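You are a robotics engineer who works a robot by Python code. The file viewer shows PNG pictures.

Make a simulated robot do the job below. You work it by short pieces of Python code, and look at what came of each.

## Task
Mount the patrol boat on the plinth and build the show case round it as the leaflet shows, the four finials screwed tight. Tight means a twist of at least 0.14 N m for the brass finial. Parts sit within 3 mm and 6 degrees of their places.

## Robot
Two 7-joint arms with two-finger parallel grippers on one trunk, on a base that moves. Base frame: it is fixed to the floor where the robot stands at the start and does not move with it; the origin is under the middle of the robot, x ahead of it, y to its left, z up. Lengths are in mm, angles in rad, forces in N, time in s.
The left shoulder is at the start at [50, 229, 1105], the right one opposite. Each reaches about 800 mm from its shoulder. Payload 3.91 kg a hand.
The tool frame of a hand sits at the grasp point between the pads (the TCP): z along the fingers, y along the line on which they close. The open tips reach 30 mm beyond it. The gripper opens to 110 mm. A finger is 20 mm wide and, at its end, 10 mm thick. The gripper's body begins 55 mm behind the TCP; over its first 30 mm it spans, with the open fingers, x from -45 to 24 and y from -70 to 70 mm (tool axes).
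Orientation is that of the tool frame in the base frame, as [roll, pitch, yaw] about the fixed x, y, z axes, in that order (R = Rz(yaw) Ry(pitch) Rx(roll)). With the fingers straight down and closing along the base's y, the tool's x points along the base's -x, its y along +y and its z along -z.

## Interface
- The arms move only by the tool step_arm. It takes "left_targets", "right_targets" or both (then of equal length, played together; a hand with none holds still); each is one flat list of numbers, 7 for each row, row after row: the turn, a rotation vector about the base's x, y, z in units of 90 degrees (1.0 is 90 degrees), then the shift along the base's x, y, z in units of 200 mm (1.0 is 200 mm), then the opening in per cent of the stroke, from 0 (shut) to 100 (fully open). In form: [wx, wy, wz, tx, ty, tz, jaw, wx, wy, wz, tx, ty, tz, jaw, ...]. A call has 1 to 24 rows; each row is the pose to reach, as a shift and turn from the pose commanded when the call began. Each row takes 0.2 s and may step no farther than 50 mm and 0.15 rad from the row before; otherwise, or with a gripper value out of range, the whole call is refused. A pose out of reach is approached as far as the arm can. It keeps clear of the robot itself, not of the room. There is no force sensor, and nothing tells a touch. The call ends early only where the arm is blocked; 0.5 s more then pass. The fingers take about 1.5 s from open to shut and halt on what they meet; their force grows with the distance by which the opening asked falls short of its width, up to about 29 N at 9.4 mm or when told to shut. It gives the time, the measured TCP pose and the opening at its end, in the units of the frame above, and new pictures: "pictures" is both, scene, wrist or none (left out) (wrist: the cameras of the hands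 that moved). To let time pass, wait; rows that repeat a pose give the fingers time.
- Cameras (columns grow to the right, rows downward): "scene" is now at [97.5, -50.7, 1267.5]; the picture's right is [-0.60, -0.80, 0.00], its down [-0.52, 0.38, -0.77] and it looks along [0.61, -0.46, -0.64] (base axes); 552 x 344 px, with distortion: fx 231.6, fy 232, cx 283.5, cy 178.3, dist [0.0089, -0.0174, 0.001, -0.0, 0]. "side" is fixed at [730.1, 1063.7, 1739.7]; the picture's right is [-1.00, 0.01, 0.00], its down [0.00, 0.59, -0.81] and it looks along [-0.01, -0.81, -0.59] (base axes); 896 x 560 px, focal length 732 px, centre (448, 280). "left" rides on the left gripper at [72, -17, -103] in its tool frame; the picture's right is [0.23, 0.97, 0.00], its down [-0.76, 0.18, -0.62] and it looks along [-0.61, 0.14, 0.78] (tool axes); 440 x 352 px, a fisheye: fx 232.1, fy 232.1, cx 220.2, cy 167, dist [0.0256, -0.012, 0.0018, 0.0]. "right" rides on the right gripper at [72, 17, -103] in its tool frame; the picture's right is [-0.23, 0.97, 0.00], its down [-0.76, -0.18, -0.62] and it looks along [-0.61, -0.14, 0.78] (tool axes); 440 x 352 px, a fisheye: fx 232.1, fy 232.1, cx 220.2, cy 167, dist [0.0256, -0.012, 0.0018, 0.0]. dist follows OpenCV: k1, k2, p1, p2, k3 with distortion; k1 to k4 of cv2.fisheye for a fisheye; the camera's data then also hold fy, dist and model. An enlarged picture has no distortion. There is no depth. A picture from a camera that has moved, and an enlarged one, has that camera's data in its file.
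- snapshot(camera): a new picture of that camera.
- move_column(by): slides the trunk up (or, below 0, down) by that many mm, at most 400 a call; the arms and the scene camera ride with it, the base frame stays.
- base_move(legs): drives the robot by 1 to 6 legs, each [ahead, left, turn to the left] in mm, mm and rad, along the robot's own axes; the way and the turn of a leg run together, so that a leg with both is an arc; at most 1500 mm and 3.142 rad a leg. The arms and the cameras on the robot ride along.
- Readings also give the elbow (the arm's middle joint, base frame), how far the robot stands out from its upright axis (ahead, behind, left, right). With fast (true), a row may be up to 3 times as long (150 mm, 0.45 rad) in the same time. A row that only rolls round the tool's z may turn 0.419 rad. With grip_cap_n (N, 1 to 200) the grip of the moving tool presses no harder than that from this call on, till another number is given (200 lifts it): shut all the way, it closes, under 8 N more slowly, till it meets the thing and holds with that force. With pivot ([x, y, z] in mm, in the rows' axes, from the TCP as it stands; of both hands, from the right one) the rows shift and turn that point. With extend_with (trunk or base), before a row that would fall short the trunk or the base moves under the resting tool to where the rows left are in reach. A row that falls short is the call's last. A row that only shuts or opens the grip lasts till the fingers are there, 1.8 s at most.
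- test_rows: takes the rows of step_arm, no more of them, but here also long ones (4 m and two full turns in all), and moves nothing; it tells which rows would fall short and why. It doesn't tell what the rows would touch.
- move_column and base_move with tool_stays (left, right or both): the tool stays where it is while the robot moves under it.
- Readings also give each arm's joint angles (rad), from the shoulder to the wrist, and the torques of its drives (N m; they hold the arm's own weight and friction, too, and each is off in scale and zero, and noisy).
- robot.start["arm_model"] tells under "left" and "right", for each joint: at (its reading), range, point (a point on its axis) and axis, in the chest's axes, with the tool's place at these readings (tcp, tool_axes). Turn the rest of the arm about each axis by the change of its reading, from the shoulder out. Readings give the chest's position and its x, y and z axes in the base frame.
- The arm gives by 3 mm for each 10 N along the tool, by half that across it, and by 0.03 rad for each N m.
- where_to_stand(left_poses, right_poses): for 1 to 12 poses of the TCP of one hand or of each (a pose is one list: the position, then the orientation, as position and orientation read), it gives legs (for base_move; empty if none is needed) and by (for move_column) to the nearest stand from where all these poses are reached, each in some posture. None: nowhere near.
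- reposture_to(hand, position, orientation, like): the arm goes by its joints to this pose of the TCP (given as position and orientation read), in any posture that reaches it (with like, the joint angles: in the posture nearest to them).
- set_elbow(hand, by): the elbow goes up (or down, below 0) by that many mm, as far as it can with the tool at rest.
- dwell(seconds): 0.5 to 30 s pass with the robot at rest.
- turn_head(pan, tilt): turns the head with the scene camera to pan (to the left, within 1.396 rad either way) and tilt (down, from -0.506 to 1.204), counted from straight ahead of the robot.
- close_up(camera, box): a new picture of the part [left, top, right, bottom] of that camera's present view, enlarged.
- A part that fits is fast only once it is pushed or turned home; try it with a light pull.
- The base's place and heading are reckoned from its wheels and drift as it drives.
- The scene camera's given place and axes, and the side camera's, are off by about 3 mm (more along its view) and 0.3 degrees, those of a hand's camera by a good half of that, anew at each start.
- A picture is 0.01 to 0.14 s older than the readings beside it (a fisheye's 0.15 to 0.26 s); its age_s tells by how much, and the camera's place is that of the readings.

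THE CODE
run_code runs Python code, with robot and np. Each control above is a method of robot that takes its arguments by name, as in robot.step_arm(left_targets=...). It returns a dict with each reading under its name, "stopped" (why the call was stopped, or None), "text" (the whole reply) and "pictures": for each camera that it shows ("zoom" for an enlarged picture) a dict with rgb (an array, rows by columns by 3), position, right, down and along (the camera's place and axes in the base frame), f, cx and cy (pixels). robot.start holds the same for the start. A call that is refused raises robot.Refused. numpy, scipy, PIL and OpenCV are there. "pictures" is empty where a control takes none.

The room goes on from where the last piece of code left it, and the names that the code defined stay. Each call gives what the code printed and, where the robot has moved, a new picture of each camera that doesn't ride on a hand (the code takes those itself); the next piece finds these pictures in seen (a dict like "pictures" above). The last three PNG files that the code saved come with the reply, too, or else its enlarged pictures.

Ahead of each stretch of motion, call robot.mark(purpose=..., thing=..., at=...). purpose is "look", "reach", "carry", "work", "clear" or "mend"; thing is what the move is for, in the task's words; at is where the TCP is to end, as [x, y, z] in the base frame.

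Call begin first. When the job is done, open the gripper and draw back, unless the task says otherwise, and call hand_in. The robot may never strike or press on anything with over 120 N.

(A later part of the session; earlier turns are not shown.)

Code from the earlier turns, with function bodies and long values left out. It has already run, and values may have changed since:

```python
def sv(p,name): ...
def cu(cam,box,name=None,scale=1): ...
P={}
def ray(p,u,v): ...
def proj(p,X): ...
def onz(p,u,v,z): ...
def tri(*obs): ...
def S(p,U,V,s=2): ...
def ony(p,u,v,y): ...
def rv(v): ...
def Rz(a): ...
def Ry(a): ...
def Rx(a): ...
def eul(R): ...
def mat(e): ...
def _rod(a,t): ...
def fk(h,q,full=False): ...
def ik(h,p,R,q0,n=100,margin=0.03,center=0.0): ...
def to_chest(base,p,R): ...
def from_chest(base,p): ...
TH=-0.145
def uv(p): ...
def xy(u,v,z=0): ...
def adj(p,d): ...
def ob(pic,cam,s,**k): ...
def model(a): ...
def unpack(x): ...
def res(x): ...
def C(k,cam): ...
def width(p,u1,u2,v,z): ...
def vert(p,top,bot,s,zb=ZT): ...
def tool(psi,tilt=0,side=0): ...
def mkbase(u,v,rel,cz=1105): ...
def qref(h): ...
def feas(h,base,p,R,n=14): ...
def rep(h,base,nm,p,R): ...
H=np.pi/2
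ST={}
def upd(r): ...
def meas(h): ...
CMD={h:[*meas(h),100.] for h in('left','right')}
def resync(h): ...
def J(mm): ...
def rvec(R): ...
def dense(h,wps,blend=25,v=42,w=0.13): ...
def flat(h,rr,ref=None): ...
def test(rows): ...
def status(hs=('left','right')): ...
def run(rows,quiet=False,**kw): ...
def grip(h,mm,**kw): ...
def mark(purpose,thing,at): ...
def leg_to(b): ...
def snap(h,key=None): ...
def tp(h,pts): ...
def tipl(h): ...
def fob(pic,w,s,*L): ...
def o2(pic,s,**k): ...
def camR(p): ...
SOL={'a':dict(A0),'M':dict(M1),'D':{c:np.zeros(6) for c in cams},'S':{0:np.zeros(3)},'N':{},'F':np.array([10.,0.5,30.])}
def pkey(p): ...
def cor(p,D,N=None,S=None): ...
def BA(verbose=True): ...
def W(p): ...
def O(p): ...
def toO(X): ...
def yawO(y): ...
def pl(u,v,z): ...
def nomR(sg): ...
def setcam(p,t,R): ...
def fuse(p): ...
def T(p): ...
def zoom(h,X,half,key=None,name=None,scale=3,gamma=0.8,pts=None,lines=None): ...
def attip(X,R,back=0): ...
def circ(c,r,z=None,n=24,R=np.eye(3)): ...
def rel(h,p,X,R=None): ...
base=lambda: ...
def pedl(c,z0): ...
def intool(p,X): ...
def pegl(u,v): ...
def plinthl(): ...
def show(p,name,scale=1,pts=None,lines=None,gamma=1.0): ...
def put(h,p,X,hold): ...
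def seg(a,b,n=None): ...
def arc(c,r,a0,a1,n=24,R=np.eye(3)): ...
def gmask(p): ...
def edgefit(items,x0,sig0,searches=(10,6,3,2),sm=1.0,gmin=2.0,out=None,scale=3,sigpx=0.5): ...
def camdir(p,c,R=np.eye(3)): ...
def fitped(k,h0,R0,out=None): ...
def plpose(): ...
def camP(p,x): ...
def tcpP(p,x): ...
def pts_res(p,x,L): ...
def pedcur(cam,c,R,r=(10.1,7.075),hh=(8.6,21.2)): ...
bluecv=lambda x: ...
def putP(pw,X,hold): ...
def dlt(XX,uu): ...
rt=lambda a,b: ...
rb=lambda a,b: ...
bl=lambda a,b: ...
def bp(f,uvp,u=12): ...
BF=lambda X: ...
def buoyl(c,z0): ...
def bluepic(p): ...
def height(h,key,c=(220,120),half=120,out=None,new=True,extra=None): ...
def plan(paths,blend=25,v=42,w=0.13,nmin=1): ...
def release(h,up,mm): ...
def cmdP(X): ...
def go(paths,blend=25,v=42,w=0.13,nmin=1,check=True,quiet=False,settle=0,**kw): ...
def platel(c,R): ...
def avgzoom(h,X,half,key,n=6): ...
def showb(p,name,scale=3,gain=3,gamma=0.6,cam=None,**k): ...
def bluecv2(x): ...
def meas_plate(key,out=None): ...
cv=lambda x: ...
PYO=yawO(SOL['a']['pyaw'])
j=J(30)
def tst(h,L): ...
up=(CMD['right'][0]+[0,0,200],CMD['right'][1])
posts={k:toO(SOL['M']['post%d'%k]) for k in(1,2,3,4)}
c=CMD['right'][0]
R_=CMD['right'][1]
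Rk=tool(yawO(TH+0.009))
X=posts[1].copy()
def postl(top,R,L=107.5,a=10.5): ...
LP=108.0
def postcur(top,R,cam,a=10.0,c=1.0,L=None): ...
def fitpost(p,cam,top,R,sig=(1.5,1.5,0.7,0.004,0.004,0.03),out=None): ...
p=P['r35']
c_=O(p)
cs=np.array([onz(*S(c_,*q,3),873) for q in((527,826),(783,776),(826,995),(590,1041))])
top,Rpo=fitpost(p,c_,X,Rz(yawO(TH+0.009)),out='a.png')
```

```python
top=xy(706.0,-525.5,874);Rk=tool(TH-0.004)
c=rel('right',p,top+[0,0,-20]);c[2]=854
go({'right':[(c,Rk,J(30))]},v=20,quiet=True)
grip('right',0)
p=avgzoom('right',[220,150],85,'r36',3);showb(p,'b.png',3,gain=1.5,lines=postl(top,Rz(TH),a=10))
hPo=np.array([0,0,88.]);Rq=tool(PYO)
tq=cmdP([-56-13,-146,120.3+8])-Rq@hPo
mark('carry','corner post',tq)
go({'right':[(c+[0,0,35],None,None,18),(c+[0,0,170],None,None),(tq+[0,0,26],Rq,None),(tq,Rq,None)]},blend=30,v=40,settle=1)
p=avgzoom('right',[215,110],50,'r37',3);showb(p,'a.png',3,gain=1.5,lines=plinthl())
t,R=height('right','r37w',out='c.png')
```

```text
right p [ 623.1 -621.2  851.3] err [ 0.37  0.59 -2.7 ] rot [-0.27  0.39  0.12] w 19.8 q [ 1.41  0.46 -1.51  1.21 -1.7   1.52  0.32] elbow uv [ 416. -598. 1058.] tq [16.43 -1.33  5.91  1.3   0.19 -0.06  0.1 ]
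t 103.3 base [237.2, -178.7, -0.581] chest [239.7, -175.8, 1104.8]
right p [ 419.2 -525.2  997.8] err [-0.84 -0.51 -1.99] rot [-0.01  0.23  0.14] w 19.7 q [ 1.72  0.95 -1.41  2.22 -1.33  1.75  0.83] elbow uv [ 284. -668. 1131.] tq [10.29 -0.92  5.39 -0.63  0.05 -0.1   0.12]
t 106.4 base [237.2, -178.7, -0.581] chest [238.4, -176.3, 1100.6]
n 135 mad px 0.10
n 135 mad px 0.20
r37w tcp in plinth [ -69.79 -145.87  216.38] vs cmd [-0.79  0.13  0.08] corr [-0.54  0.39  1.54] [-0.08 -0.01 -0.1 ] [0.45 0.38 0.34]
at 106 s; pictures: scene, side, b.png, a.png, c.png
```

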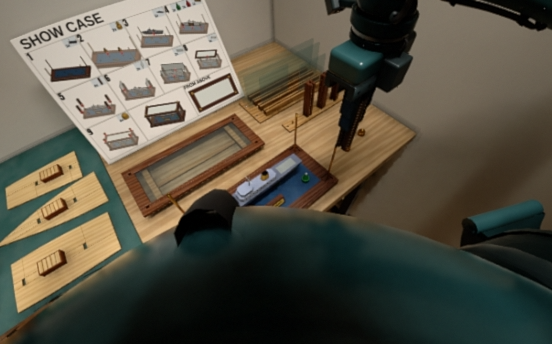

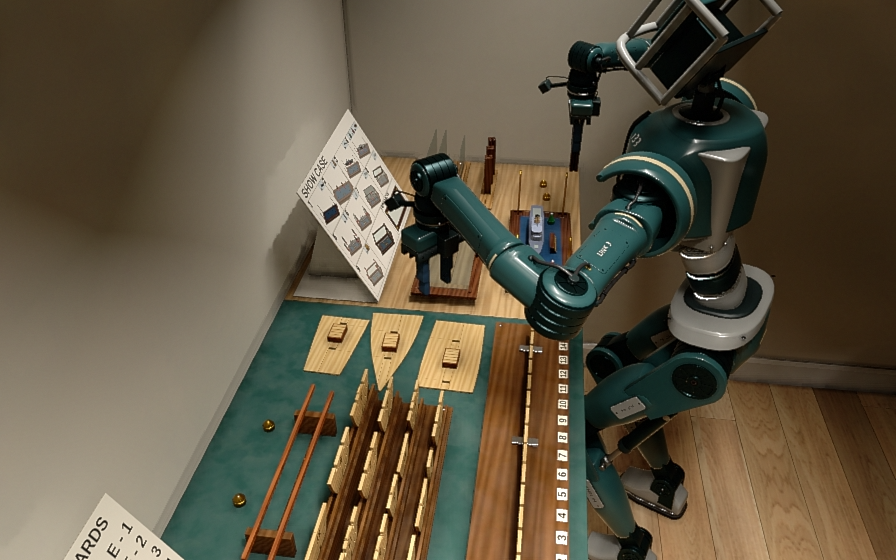

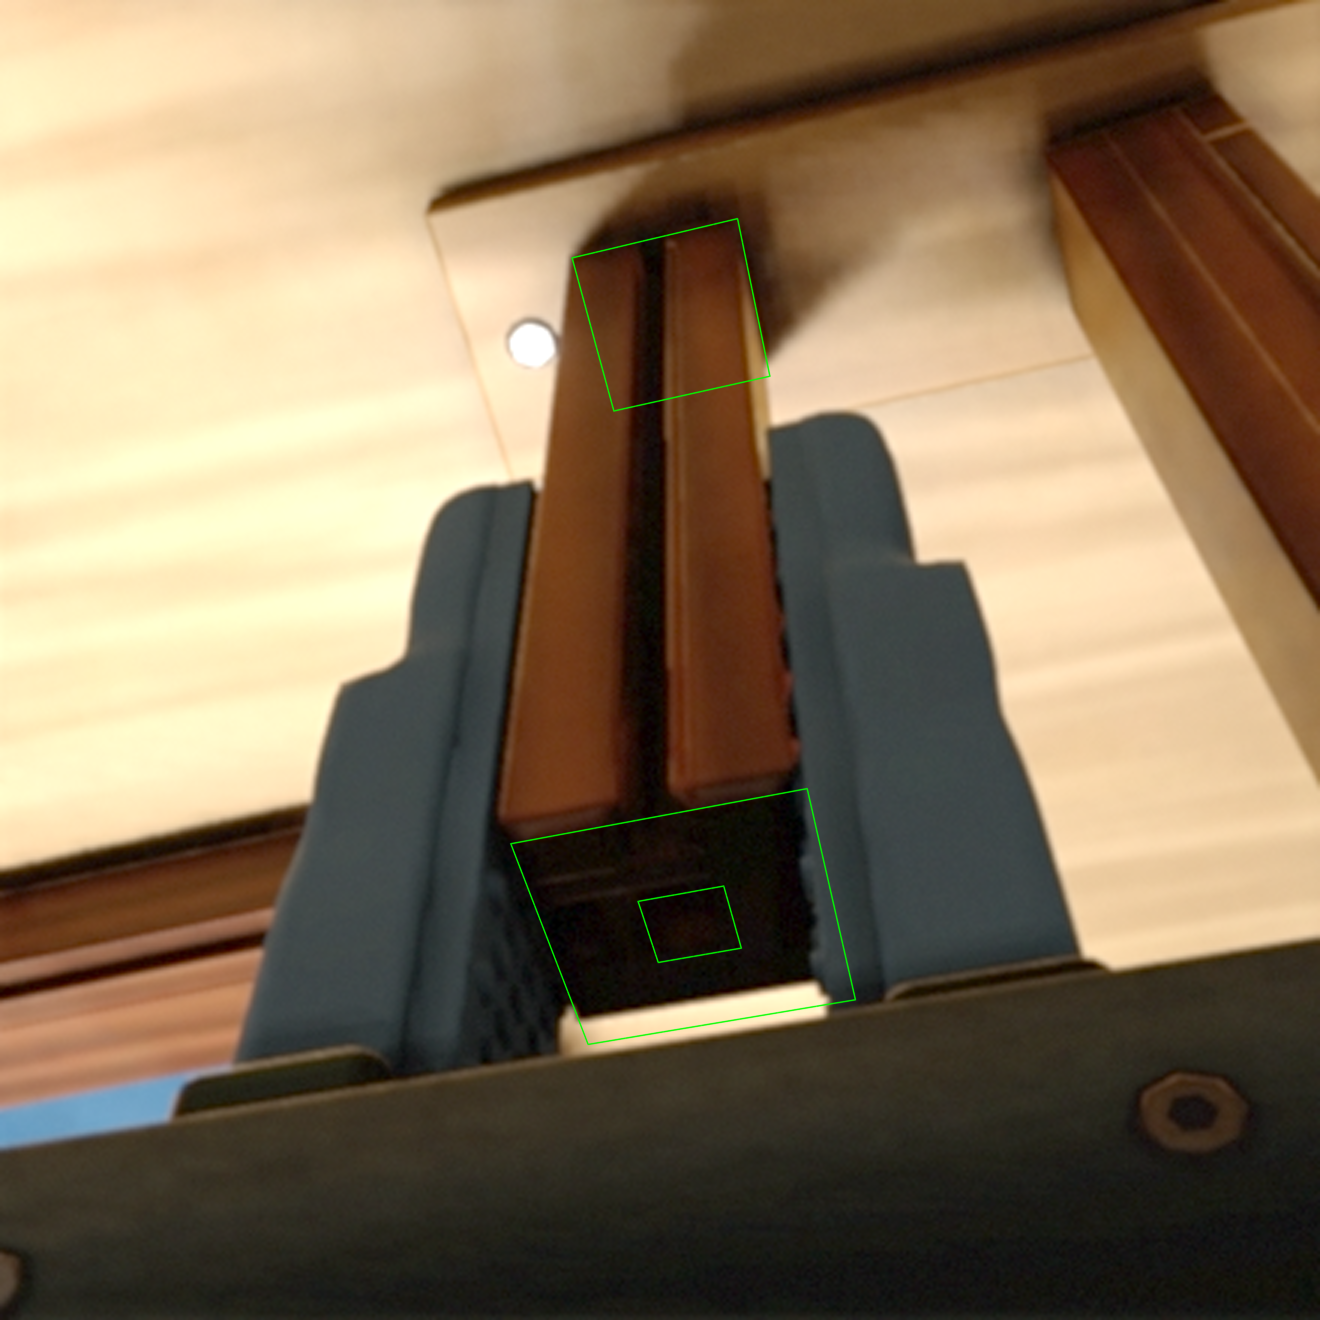

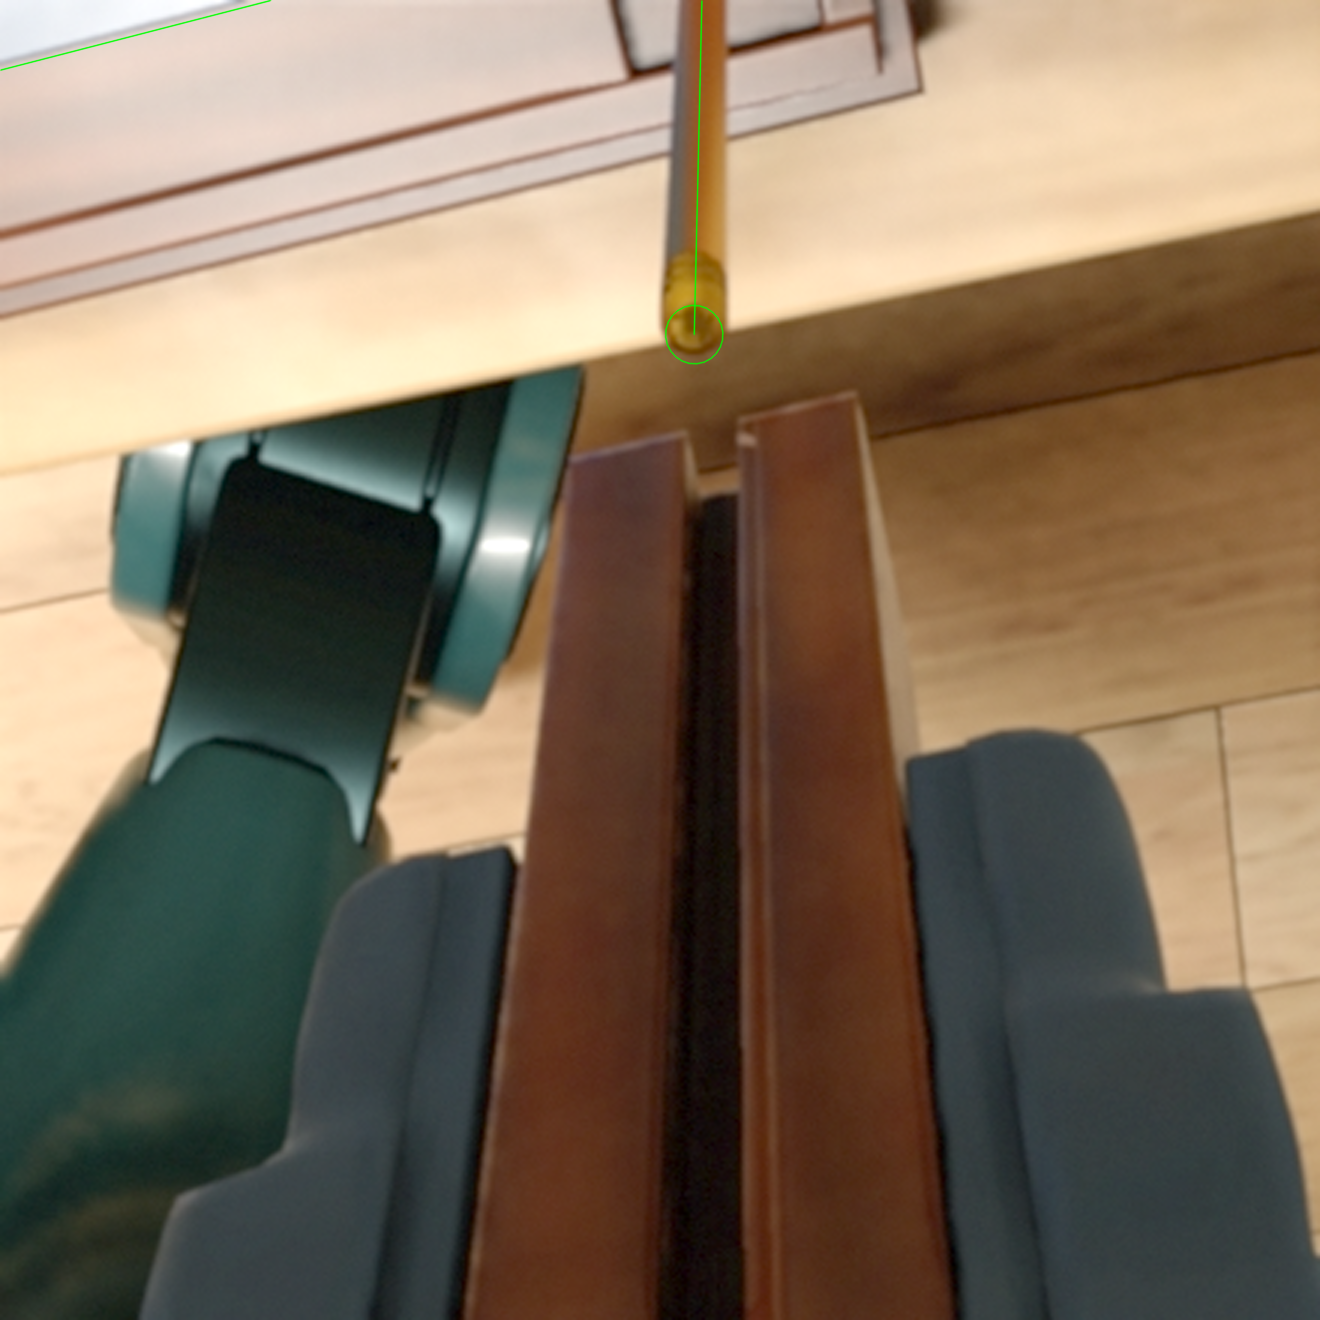

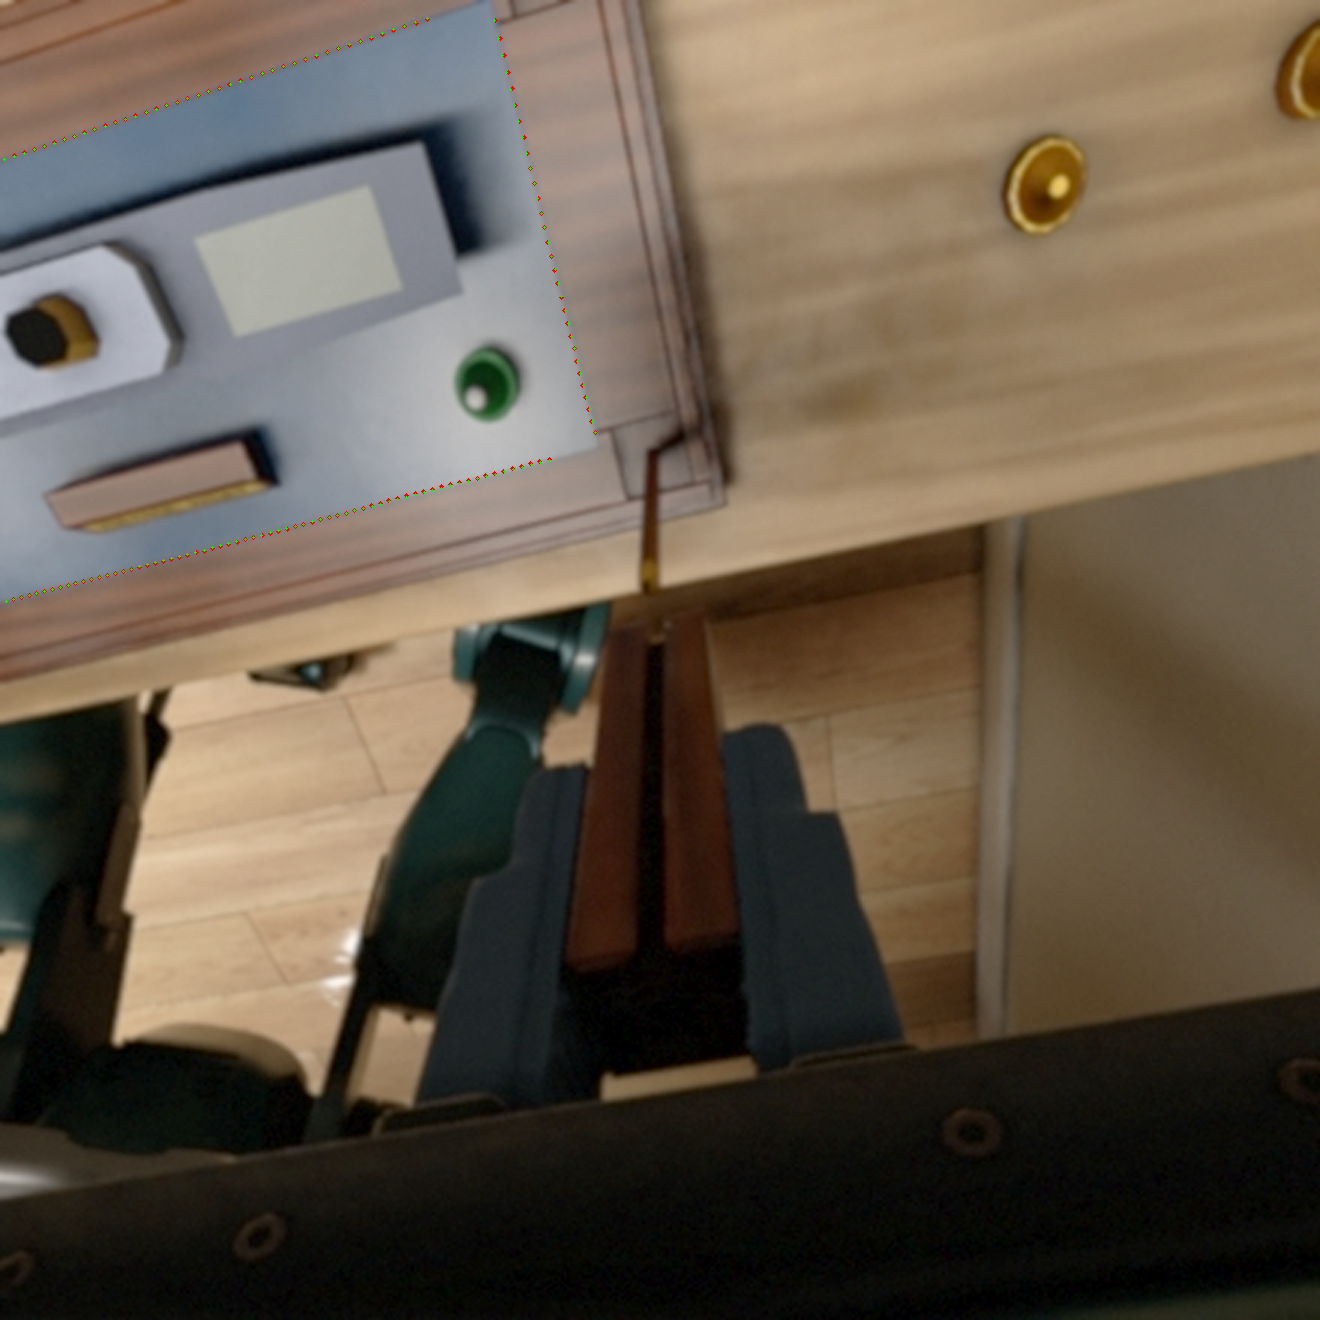

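```python
def postfoot(p,cl,cr,zb):
    q=T(p);a=onz(*S(q,*cl,3),zb);b=onz(*S(q,*cr,3),zb);d=b-a;n=np.array([d[1],-d[0],0]);n/=np.linalg.norm(n)
    if n[0]<0:n=-n
    h=(a+b)/2-10*n;print('foot width %.2f'%np.linalg.norm(d),'centre',h,'yaw in tool %.2f deg'%np.degrees(np.arctan2(n[1],n[0])));return h
def rodtip(p,pw,q):
    X=onz(*S(camP(p,pw['x']),*q,3),120.3);print('rod tip',X);return X
hPo=postfoot(P['r37'],(570,459),(856,393),86.5)
tg=rodtip(P['r37'],P['r37w'],(694,329))
c=putP(P['r37w'],tg,hPo)
go({'right':[(c+[0,0,3],None,None,6)]},settle=1,quiet=True)
t,R=height('right','r38w');print('foot',t+R@hPo,'target',tg)
p=avgzoom('right',[215,100],40,'r38',3);showb(p,'a.png',2,gain=1.5)
```

```text
foot width 20.06 centre [-0.22  0.05 86.5 ] yaw in tool 0.08 deg
rod tip [ -56.65 -145.74  120.3 ]
n 139 mad px 0.08
n 139 mad px 0.19
r38w tcp in plinth [ -55.83 -144.86  209.59] vs cmd [-0.5   0.71 -0.14] corr [-1.31  1.85 -1.38] [-0.12  0.01 -0.06] [0.43 0.37 0.34]
foot [ -56.34 -145.16  123.09] target [ -56.65 -145.74  120.3 ]
at 108 s; pictures: scene, side, a.png
```

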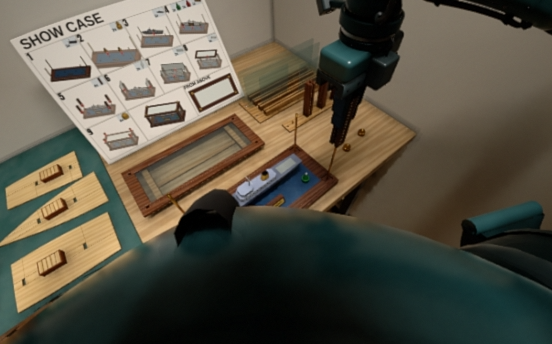

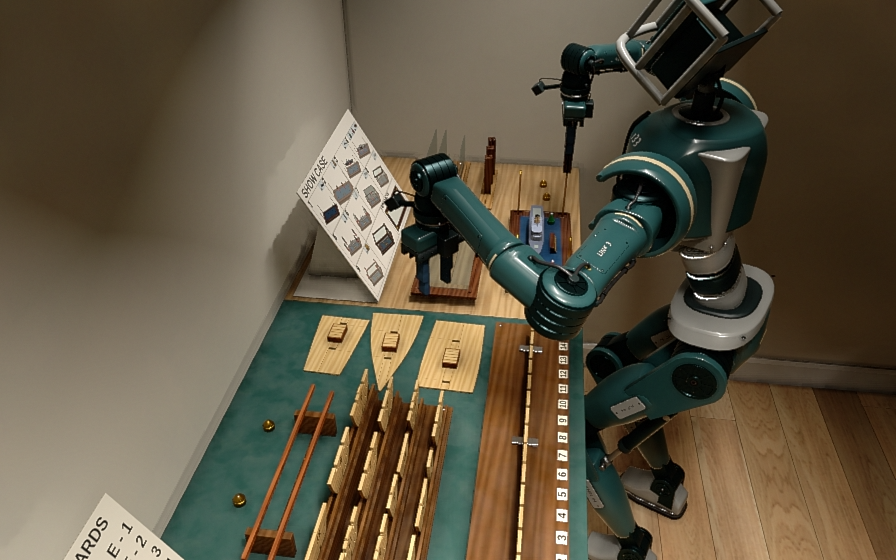

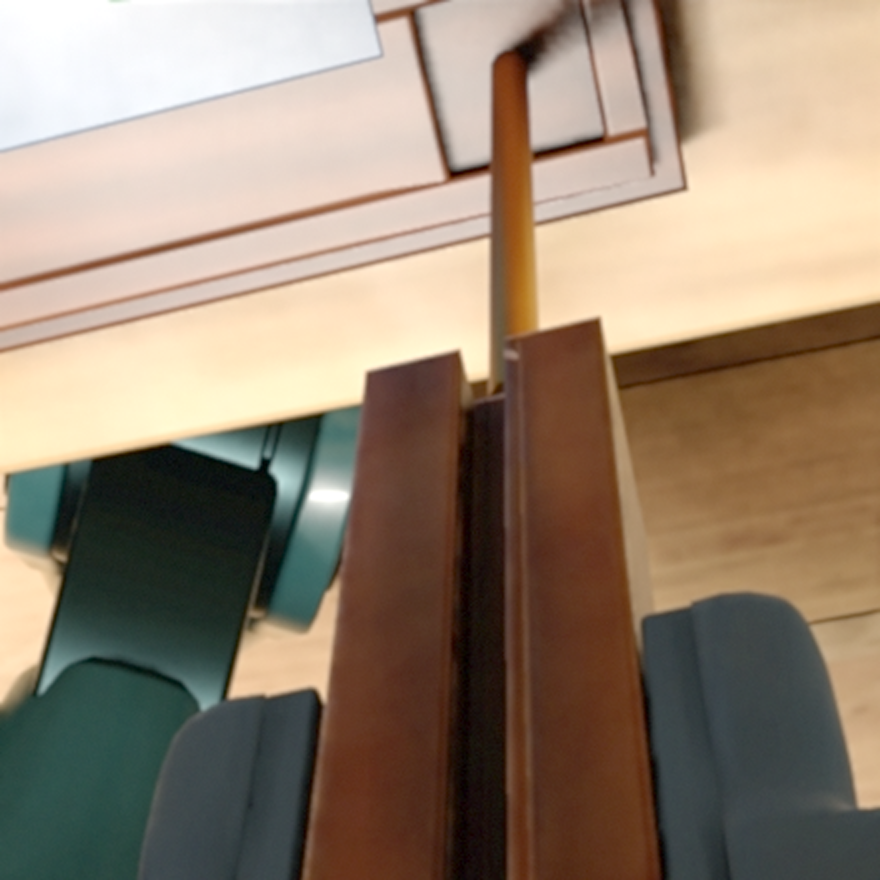

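```python
q=T(P['r38']);o,d1=ray(*S(q,510,60,2));o,d2=ray(*S(q,514,335,2));n=np.cross(d1,d2);n/=np.linalg.norm(n);print('off rod plane',n,(hPo-o)@n)
def thread(key,tg,hPo):
    c=putP(P[key],tg,hPo)
    go({'right':[(c+[0,0,-5],None,None,3)]},quiet=True)
    t,R=height('right',key+'a');b=t+R@hPo;print('foot',b)
    if b[2]>117.3: print('CAUGHT');status(['right']);return False
    c2=c+plpose()[1]@np.array([np.sign(tg[0])*56-tg[0],np.sign(tg[1])*146-tg[1],0])*0.5
    go({'right':[(c2+[0,0,-120.3+4],None,None,22),(c2+[0,0,-120.3-2],None,None,4)]},blend=1)
    t,R=height('right',key+'b');b=t+R@hPo;print('foot',b,'yaw',np.degrees(np.arctan2(R[1,0],R[0,0])));return b
mark('work','corner post',c+[0,0,-124])
b=thread('r38w',tg,hPo)
```

```text
off rod plane [ 0.21 -0.98  0.  ] 0.6603150028258806
n 137 mad px 0.07
n 137 mad px 0.17
r38wa tcp in plinth [ -55.47 -145.13  201.54] vs cmd [ 0.17  1.02 -0.39] corr [-0.74  0.76 -0.39] [-0.12  0.   -0.05] [0.42 0.35 0.34]
foot [ -55.99 -145.43  115.04]
right p [ 433.9 -527.4  869.5] err [ 0.3  -0.85  1.38] rot [0.01 0.35 0.14] w 19.7 q [ 1.45  0.93 -1.59  2.2  -1.7   1.52  0.81] elbow uv [ 290. -666. 1076.] tq [10.24 -0.22  5.58  0.72 -0.51 -0.29  0.12]
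t 110.4 base [237.2, -178.7, -0.581] chest [239.5, -176.6, 1103.0]
n 89 mad px 0.09
n 87 mad px 0.11
r38wb tcp in plinth [ -55.09 -145.48   85.24] vs cmd [0.22 0.79 0.61] corr [-0.05  1.02 -0.84] [-0.02 -0.02 -0.03] [0.21 0.15 0.22]
foot [ -55.8  -145.6    -1.26] yaw 0.13644894680310604
at 110 s; pictures: scene, side, 411_zoom.png, 415_zoom.png
```

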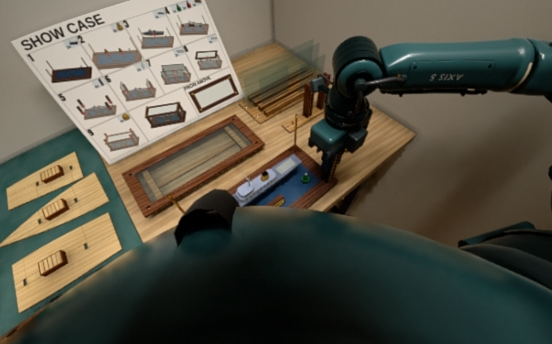

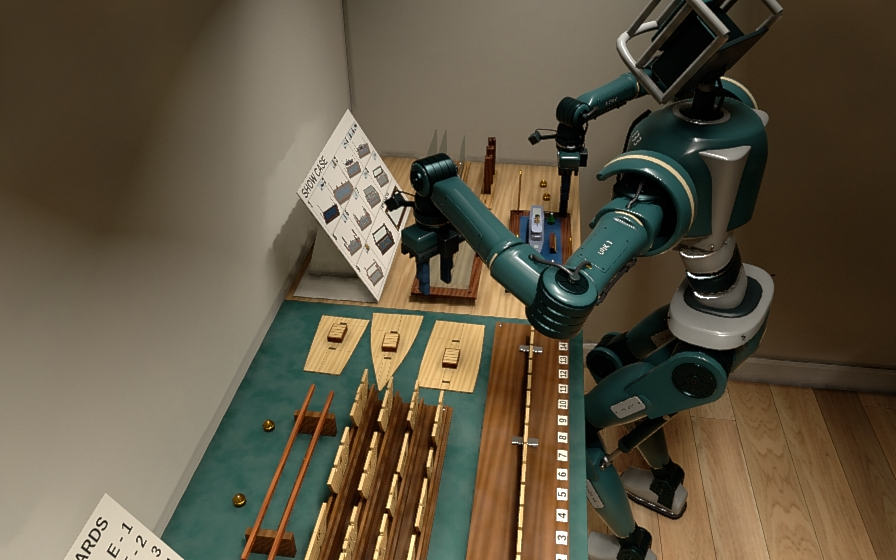

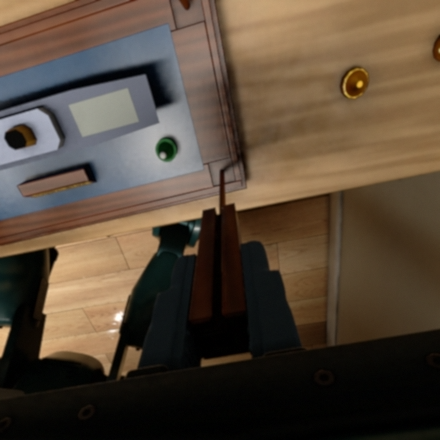

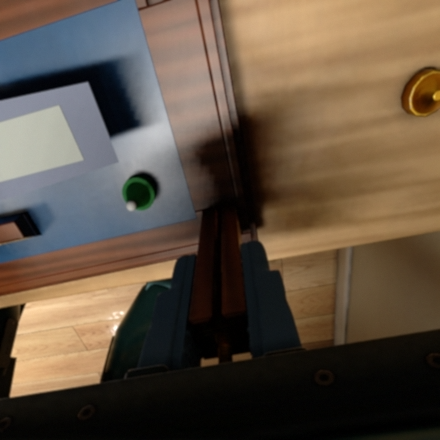

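```python
def seat(key,hPo,dz=-6):
    go({'right':[(CMD['right'][0]+[0,0,dz],None,None,2.5)]})
    t,R=height('right',key);b=t+R@hPo;print('foot',b);return b
b=seat('r39w',hPo)
p=avgzoom('right',[215,150],85,'r39',3);showb(p,'a.png',2,gain=3)
```

```text
right p [ 433.7 -527.8  867.6] err [ 0.1  -1.25  5.48] rot [-0.12  0.24  0.14] w 19.7 q [ 1.44  0.93 -1.6   2.2  -1.71  1.51  0.81] elbow uv [ 291. -669. 1076.] tq [ 7.92 -0.87  3.4   0.4  -0.06 -0.33  0.07]
t 111.3 base [237.2, -178.7, -0.581] chest [239.4, -176.3, 1103.1]
n 87 mad px 0.11
n 87 mad px 0.10
r39w tcp in plinth [ -55.44 -145.68   82.08] vs cmd [-0.13  0.6   3.45] corr [-0.04  1.11 -2.14] [ 0.01 -0.01  0.01] [0.21 0.14 0.21]
foot [ -55.97 -145.93   -4.41]
at 111 s; pictures: scene, side, a.png
```

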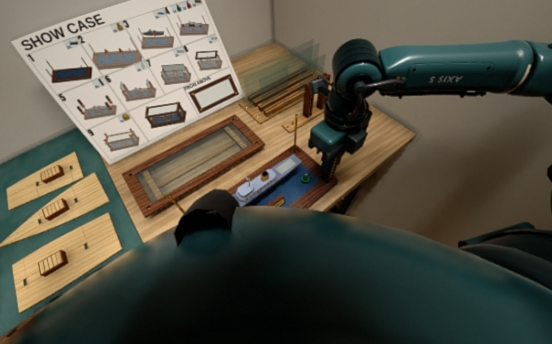

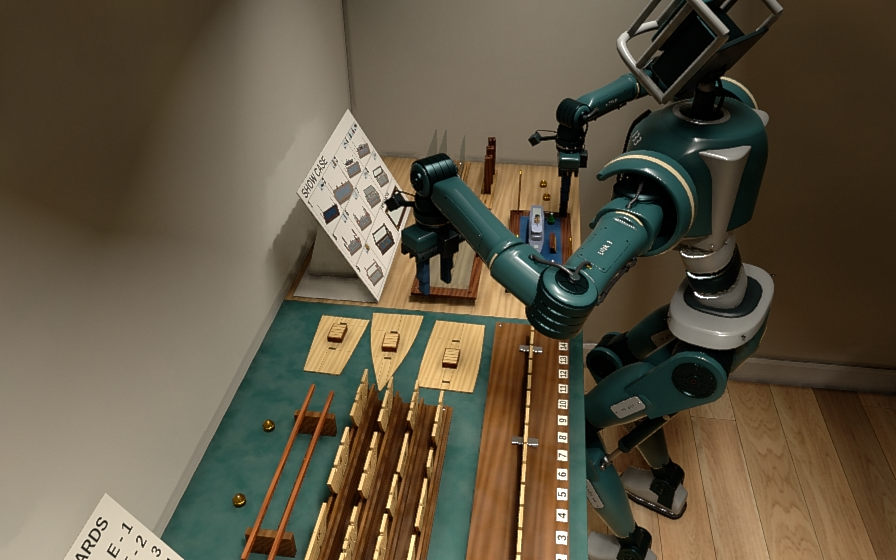

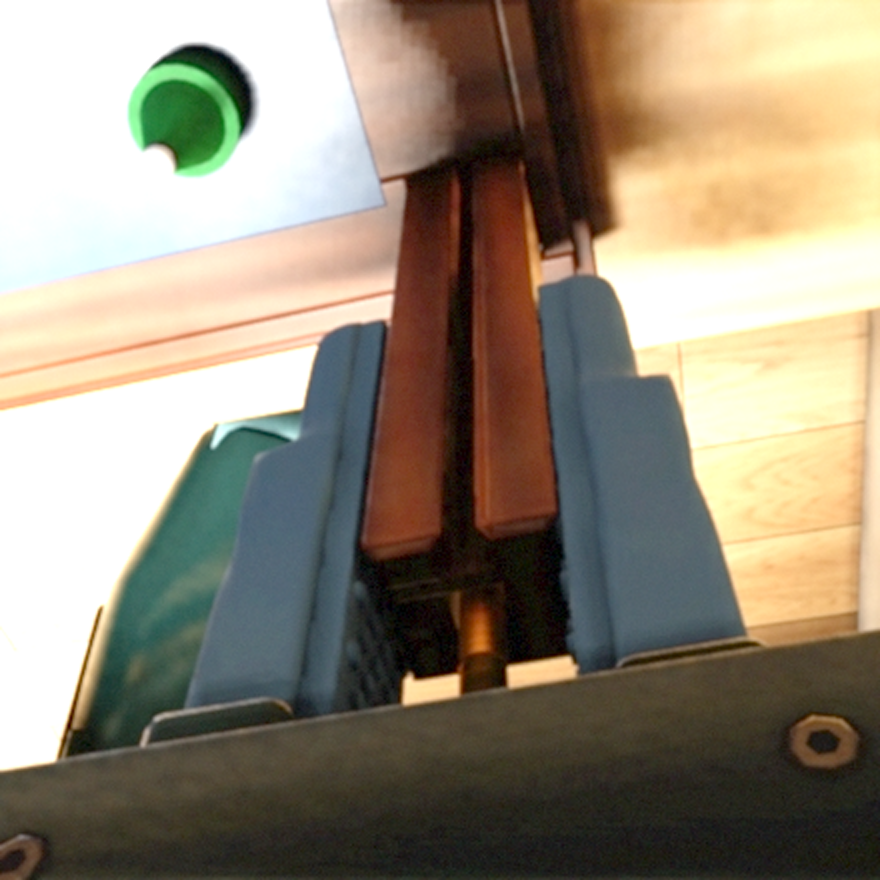

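```python
def fetchpost(k,a,b,key,first=True):
    top=posts[k]+xy(0.5,-0.6,0);top[2]=874
    mark('clear','corner post',CMD['right'][0]+[0,0,90]);release('right',3.5,32)
    c=CMD['right'][0];g=top+[0,0,-20]
    mark('reach','corner post',g)
    go({'right':[(c+[0,0,95],None,J(34)),(top+[0,0,88],Rk,J(34)),(top+[0,0,25],Rk,J(33)),(g,Rk,J(31),22)]},blend=28,v=42,quiet=True)
    grip('right',0)
    p=avgzoom('right',[220,150],85,key+'g',2);showb(p,'b.png',2,gain=1.5)
    assert 18<ST['right_width']<21.5
    tq=cmdP([56*a-13,146*b,120.3+8])-Rq@np.array([0,0,87.])
    mark('carry','corner post',tq)
    go({'right':[(g+[0,0,30],None,None,18),(g+[0,0,172],None,None),(tq+[0,0,26],Rq,None),(tq,Rq,None)]},blend=28,v=42,settle=1)
    p=avgzoom('right',[215,110],50,key,3);showb(p,'a.png',3,gain=1.5,lines=plinthl())
    height('right',key+'w',out='c.png')
fetchpost(2,1,1,'r40')
```

```text
right p [ 614.8 -678.8  853.8] err [ 0.01 -1.12 -0.2 ] rot [-0.07  0.13  0.23] w 19.3 q [ 1.46  0.5  -1.56  1.08 -1.64  1.49  0.14] elbow uv [ 410. -607. 1068.] tq [16.74 -0.44  5.59  0.87  0.09 -0.03  0.07]
t 116.1 base [237.2, -178.7, -0.581] chest [240.2, -176.3, 1101.6]
right p [ 565.2 -247.5  998.7] err [-0.02  0.18 -0.09] rot [-0.26  0.03 -0.26] w 19.3 q [ 1.76 -0.11 -1.46  1.64 -1.37  1.65  1.3 ] elbow uv [ 506. -446. 1162.] tq [11.94  1.22  6.35 -0.48  0.01 -0.04  0.13]
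t 120.2 base [237.2, -178.7, -0.581] chest [240.2, -176.3, 1101.8]
n 141 mad px 0.11
n 140 mad px 0.19
r40w tcp in plinth [ 42.53 147.38 215.23] vs cmd [-0.47  1.38 -0.07] corr [-0.66  0.98  0.04] [-0.01  0.01 -0.13] [0.39 0.42 0.49]
at 120 s; pictures: scene, side, b.png, a.png, c.png
```

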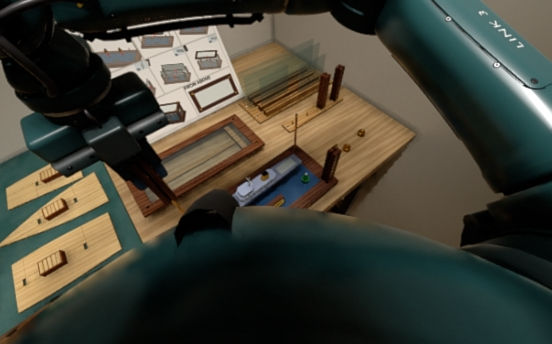

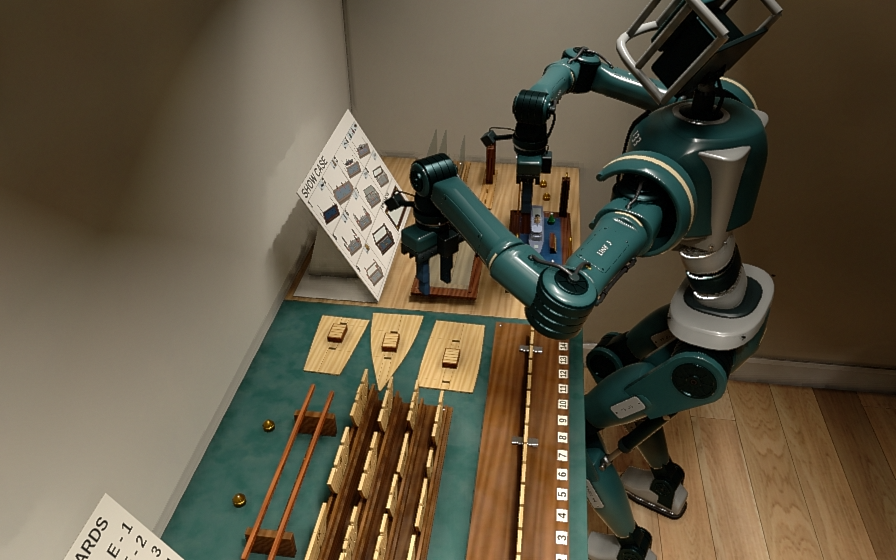

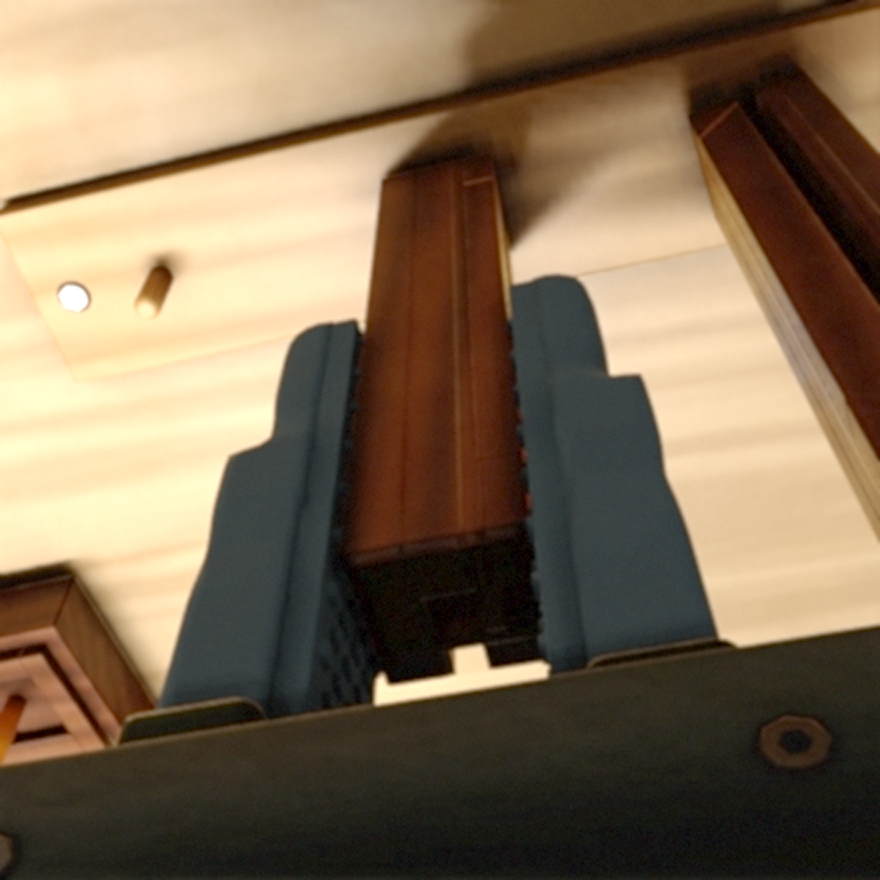

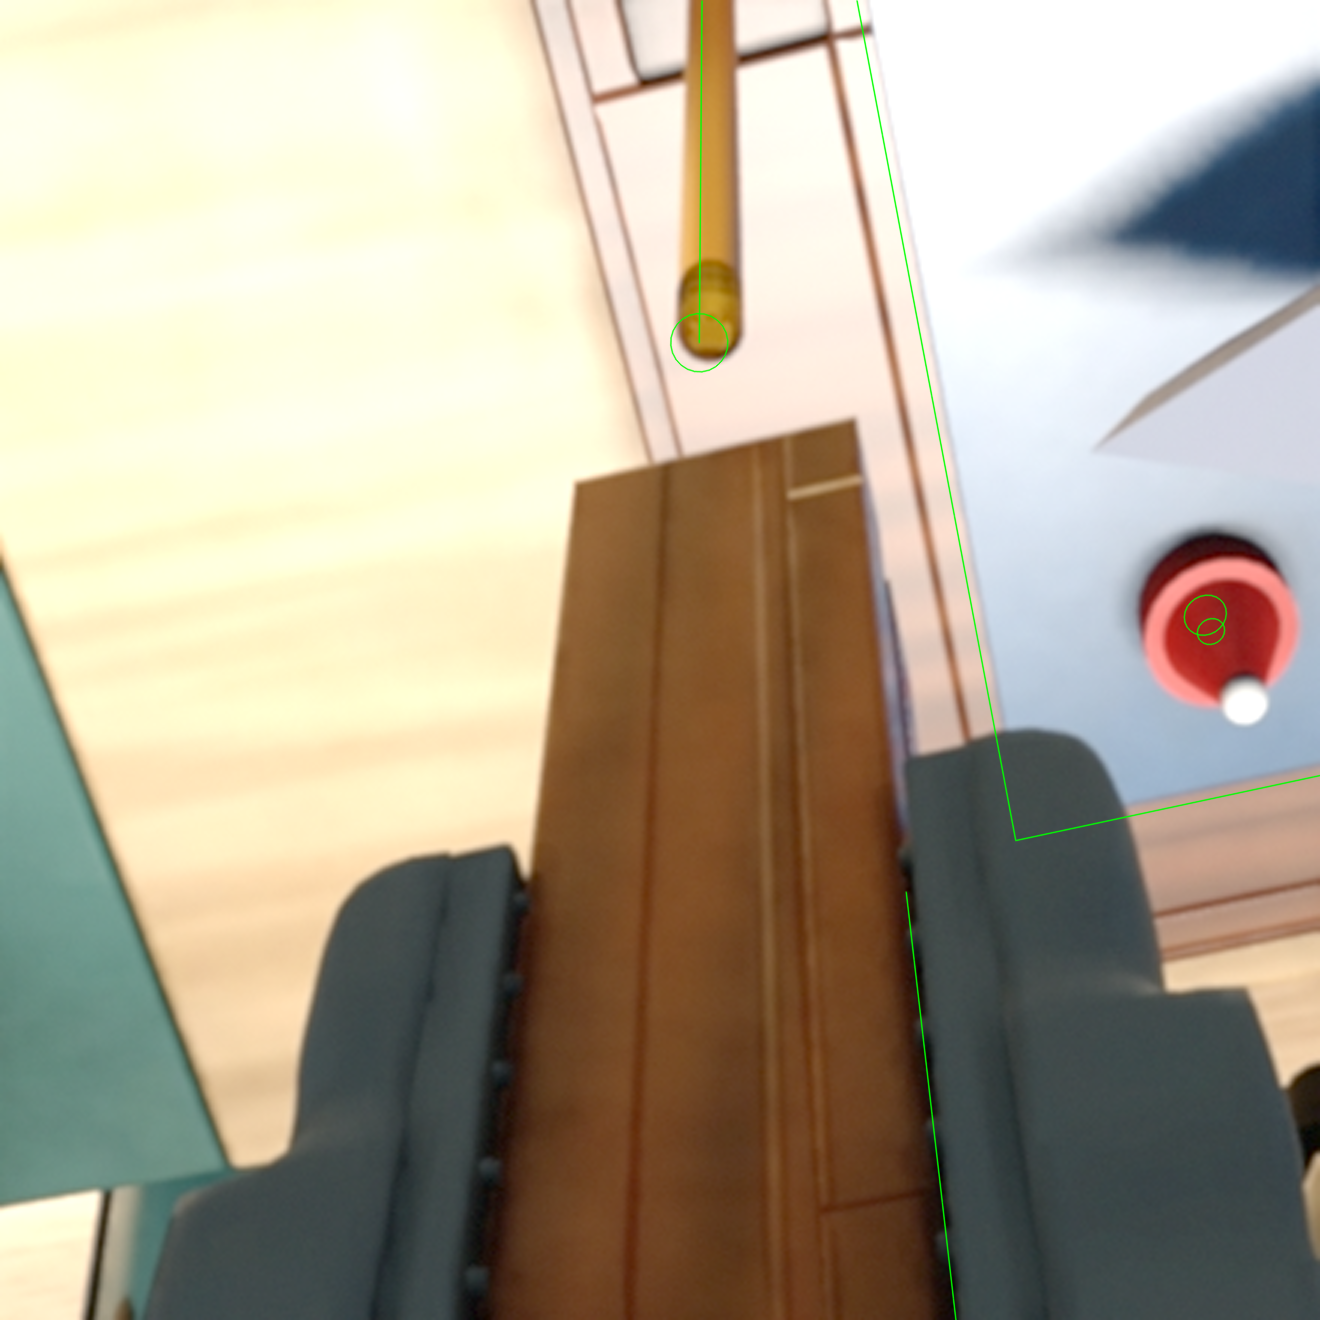

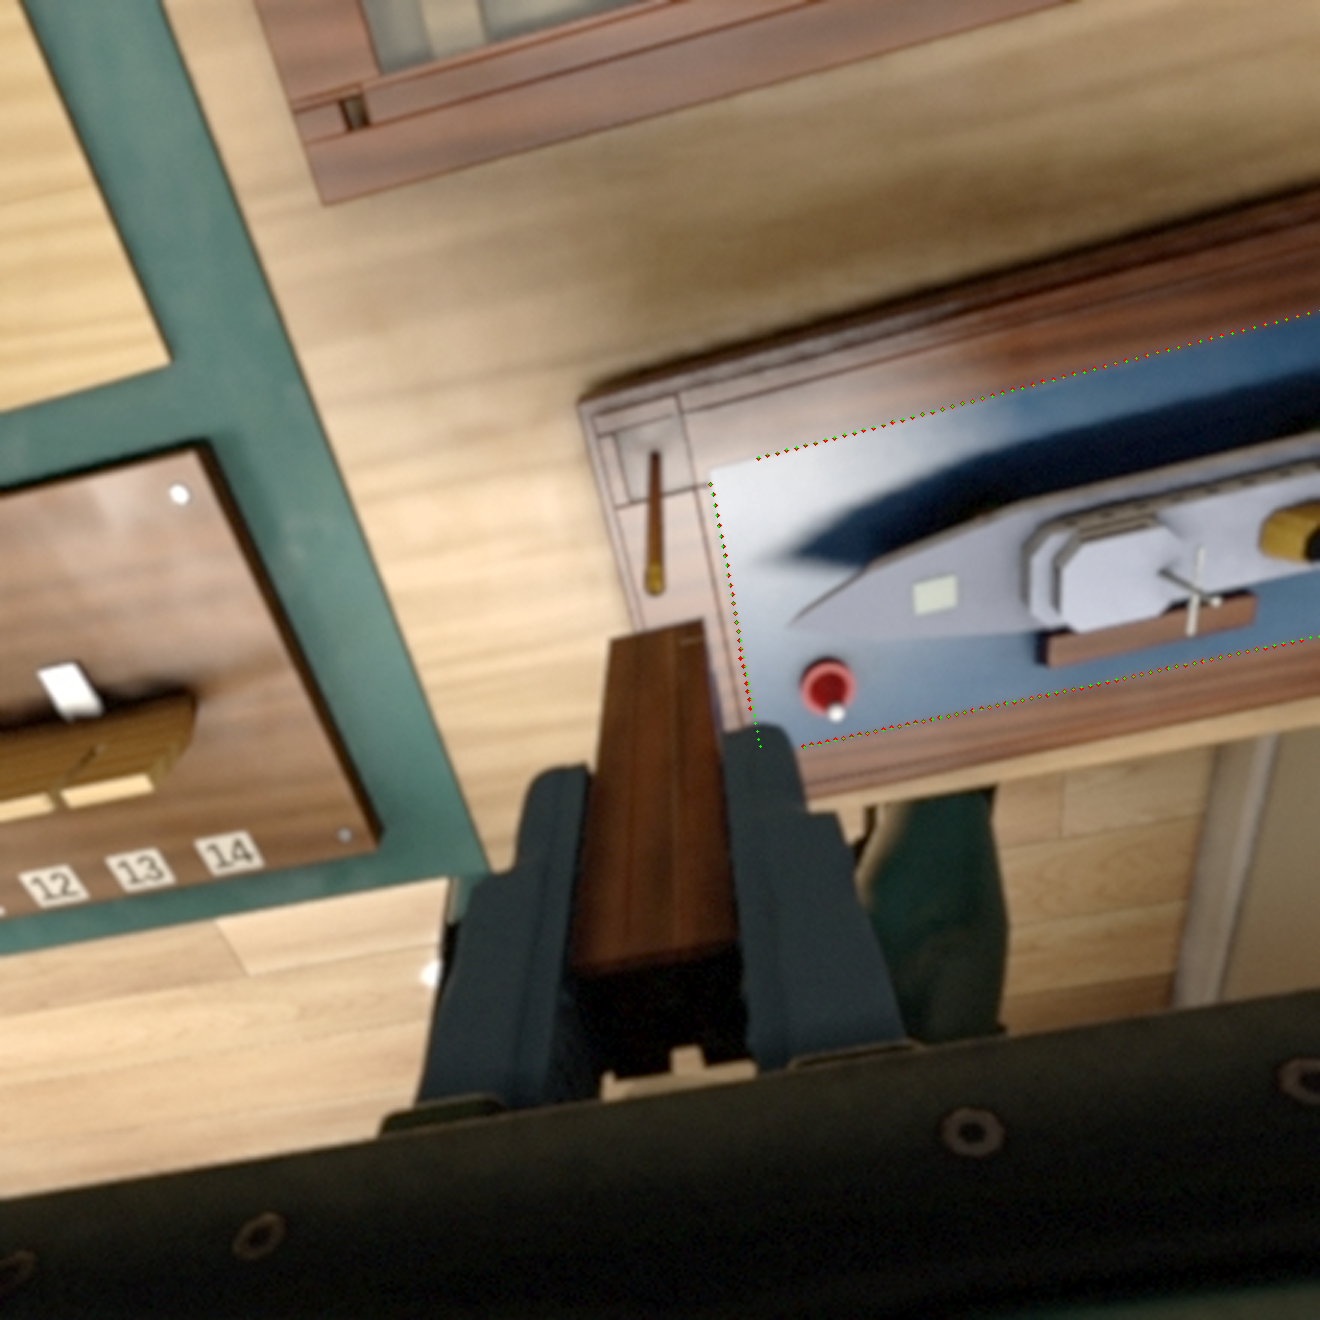

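```python
hPo=postfoot(P['r40'],(576,482),(856,418),87.5)
tg=rodtip(P['r40'],P['r40w'],(710,334)); c=putP(P['r40w'],tg,hPo)
print(hPo,tg,c,CMD['right'][0])
import inspect
```

```text
foot width 19.84 centre [-2.21 -0.22 87.5 ] yaw in tool 0.13 deg
rod tip [ 55.69 146.04 120.3 ]
[-2.21 -0.22 87.5 ] [ 55.69 146.04 120.3 ] [ 580.43 -250.52  991.36] [ 565.22 -247.68  998.79]
at 120 s; pictures: none, as the robot has not moved
```

```python
hPo=postfoot(P['r40'],(576,482),(856,418),89.0)
c=putP(P['r40w'],tg,hPo);print(c)
mark('carry','corner post',c+[0,0,3])
go({'right':[(c+[0,0,3],None,None,6)]},settle=1); t,R=height('right','r41w',out='c.png');print(t+R@hPo)
p=avgzoom('right',[215,110],50,'r41',3);showb(p,'a.png',3,gain=1.5,lines=plinthl())
```

```text
foot width 19.99 centre [-2.73 -0.35 89.  ] yaw in tool 0.13 deg
[ 580.93 -250.7   992.86]
right p [ 581.4 -252.   995.5] err [ 0.47 -1.3  -0.36] rot [-0.25  0.14 -0.14] w 19.3 q [ 1.75 -0.12 -1.47  1.58 -1.39  1.65  1.25] elbow uv [ 505. -443. 1157.] tq [12.82  0.92  6.58 -0.69  0.11  0.06  0.04]
t 121.4 base [237.2, -178.7, -0.581] chest [240.2, -176.3, 1101.8]
n 128 mad px 0.14
n 128 mad px 0.14
r41w tcp in plinth [ 58.27 144.87 209.91] vs cmd [-0.69  0.05 -2.46] corr [-1.31  0.59 -2.4 ] [-0.04 -0.01 -0.18] [0.36 0.43 0.54]
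[ 55.37 144.82 120.91]
at 121 s; pictures: scene, side, c.png, a.png
```

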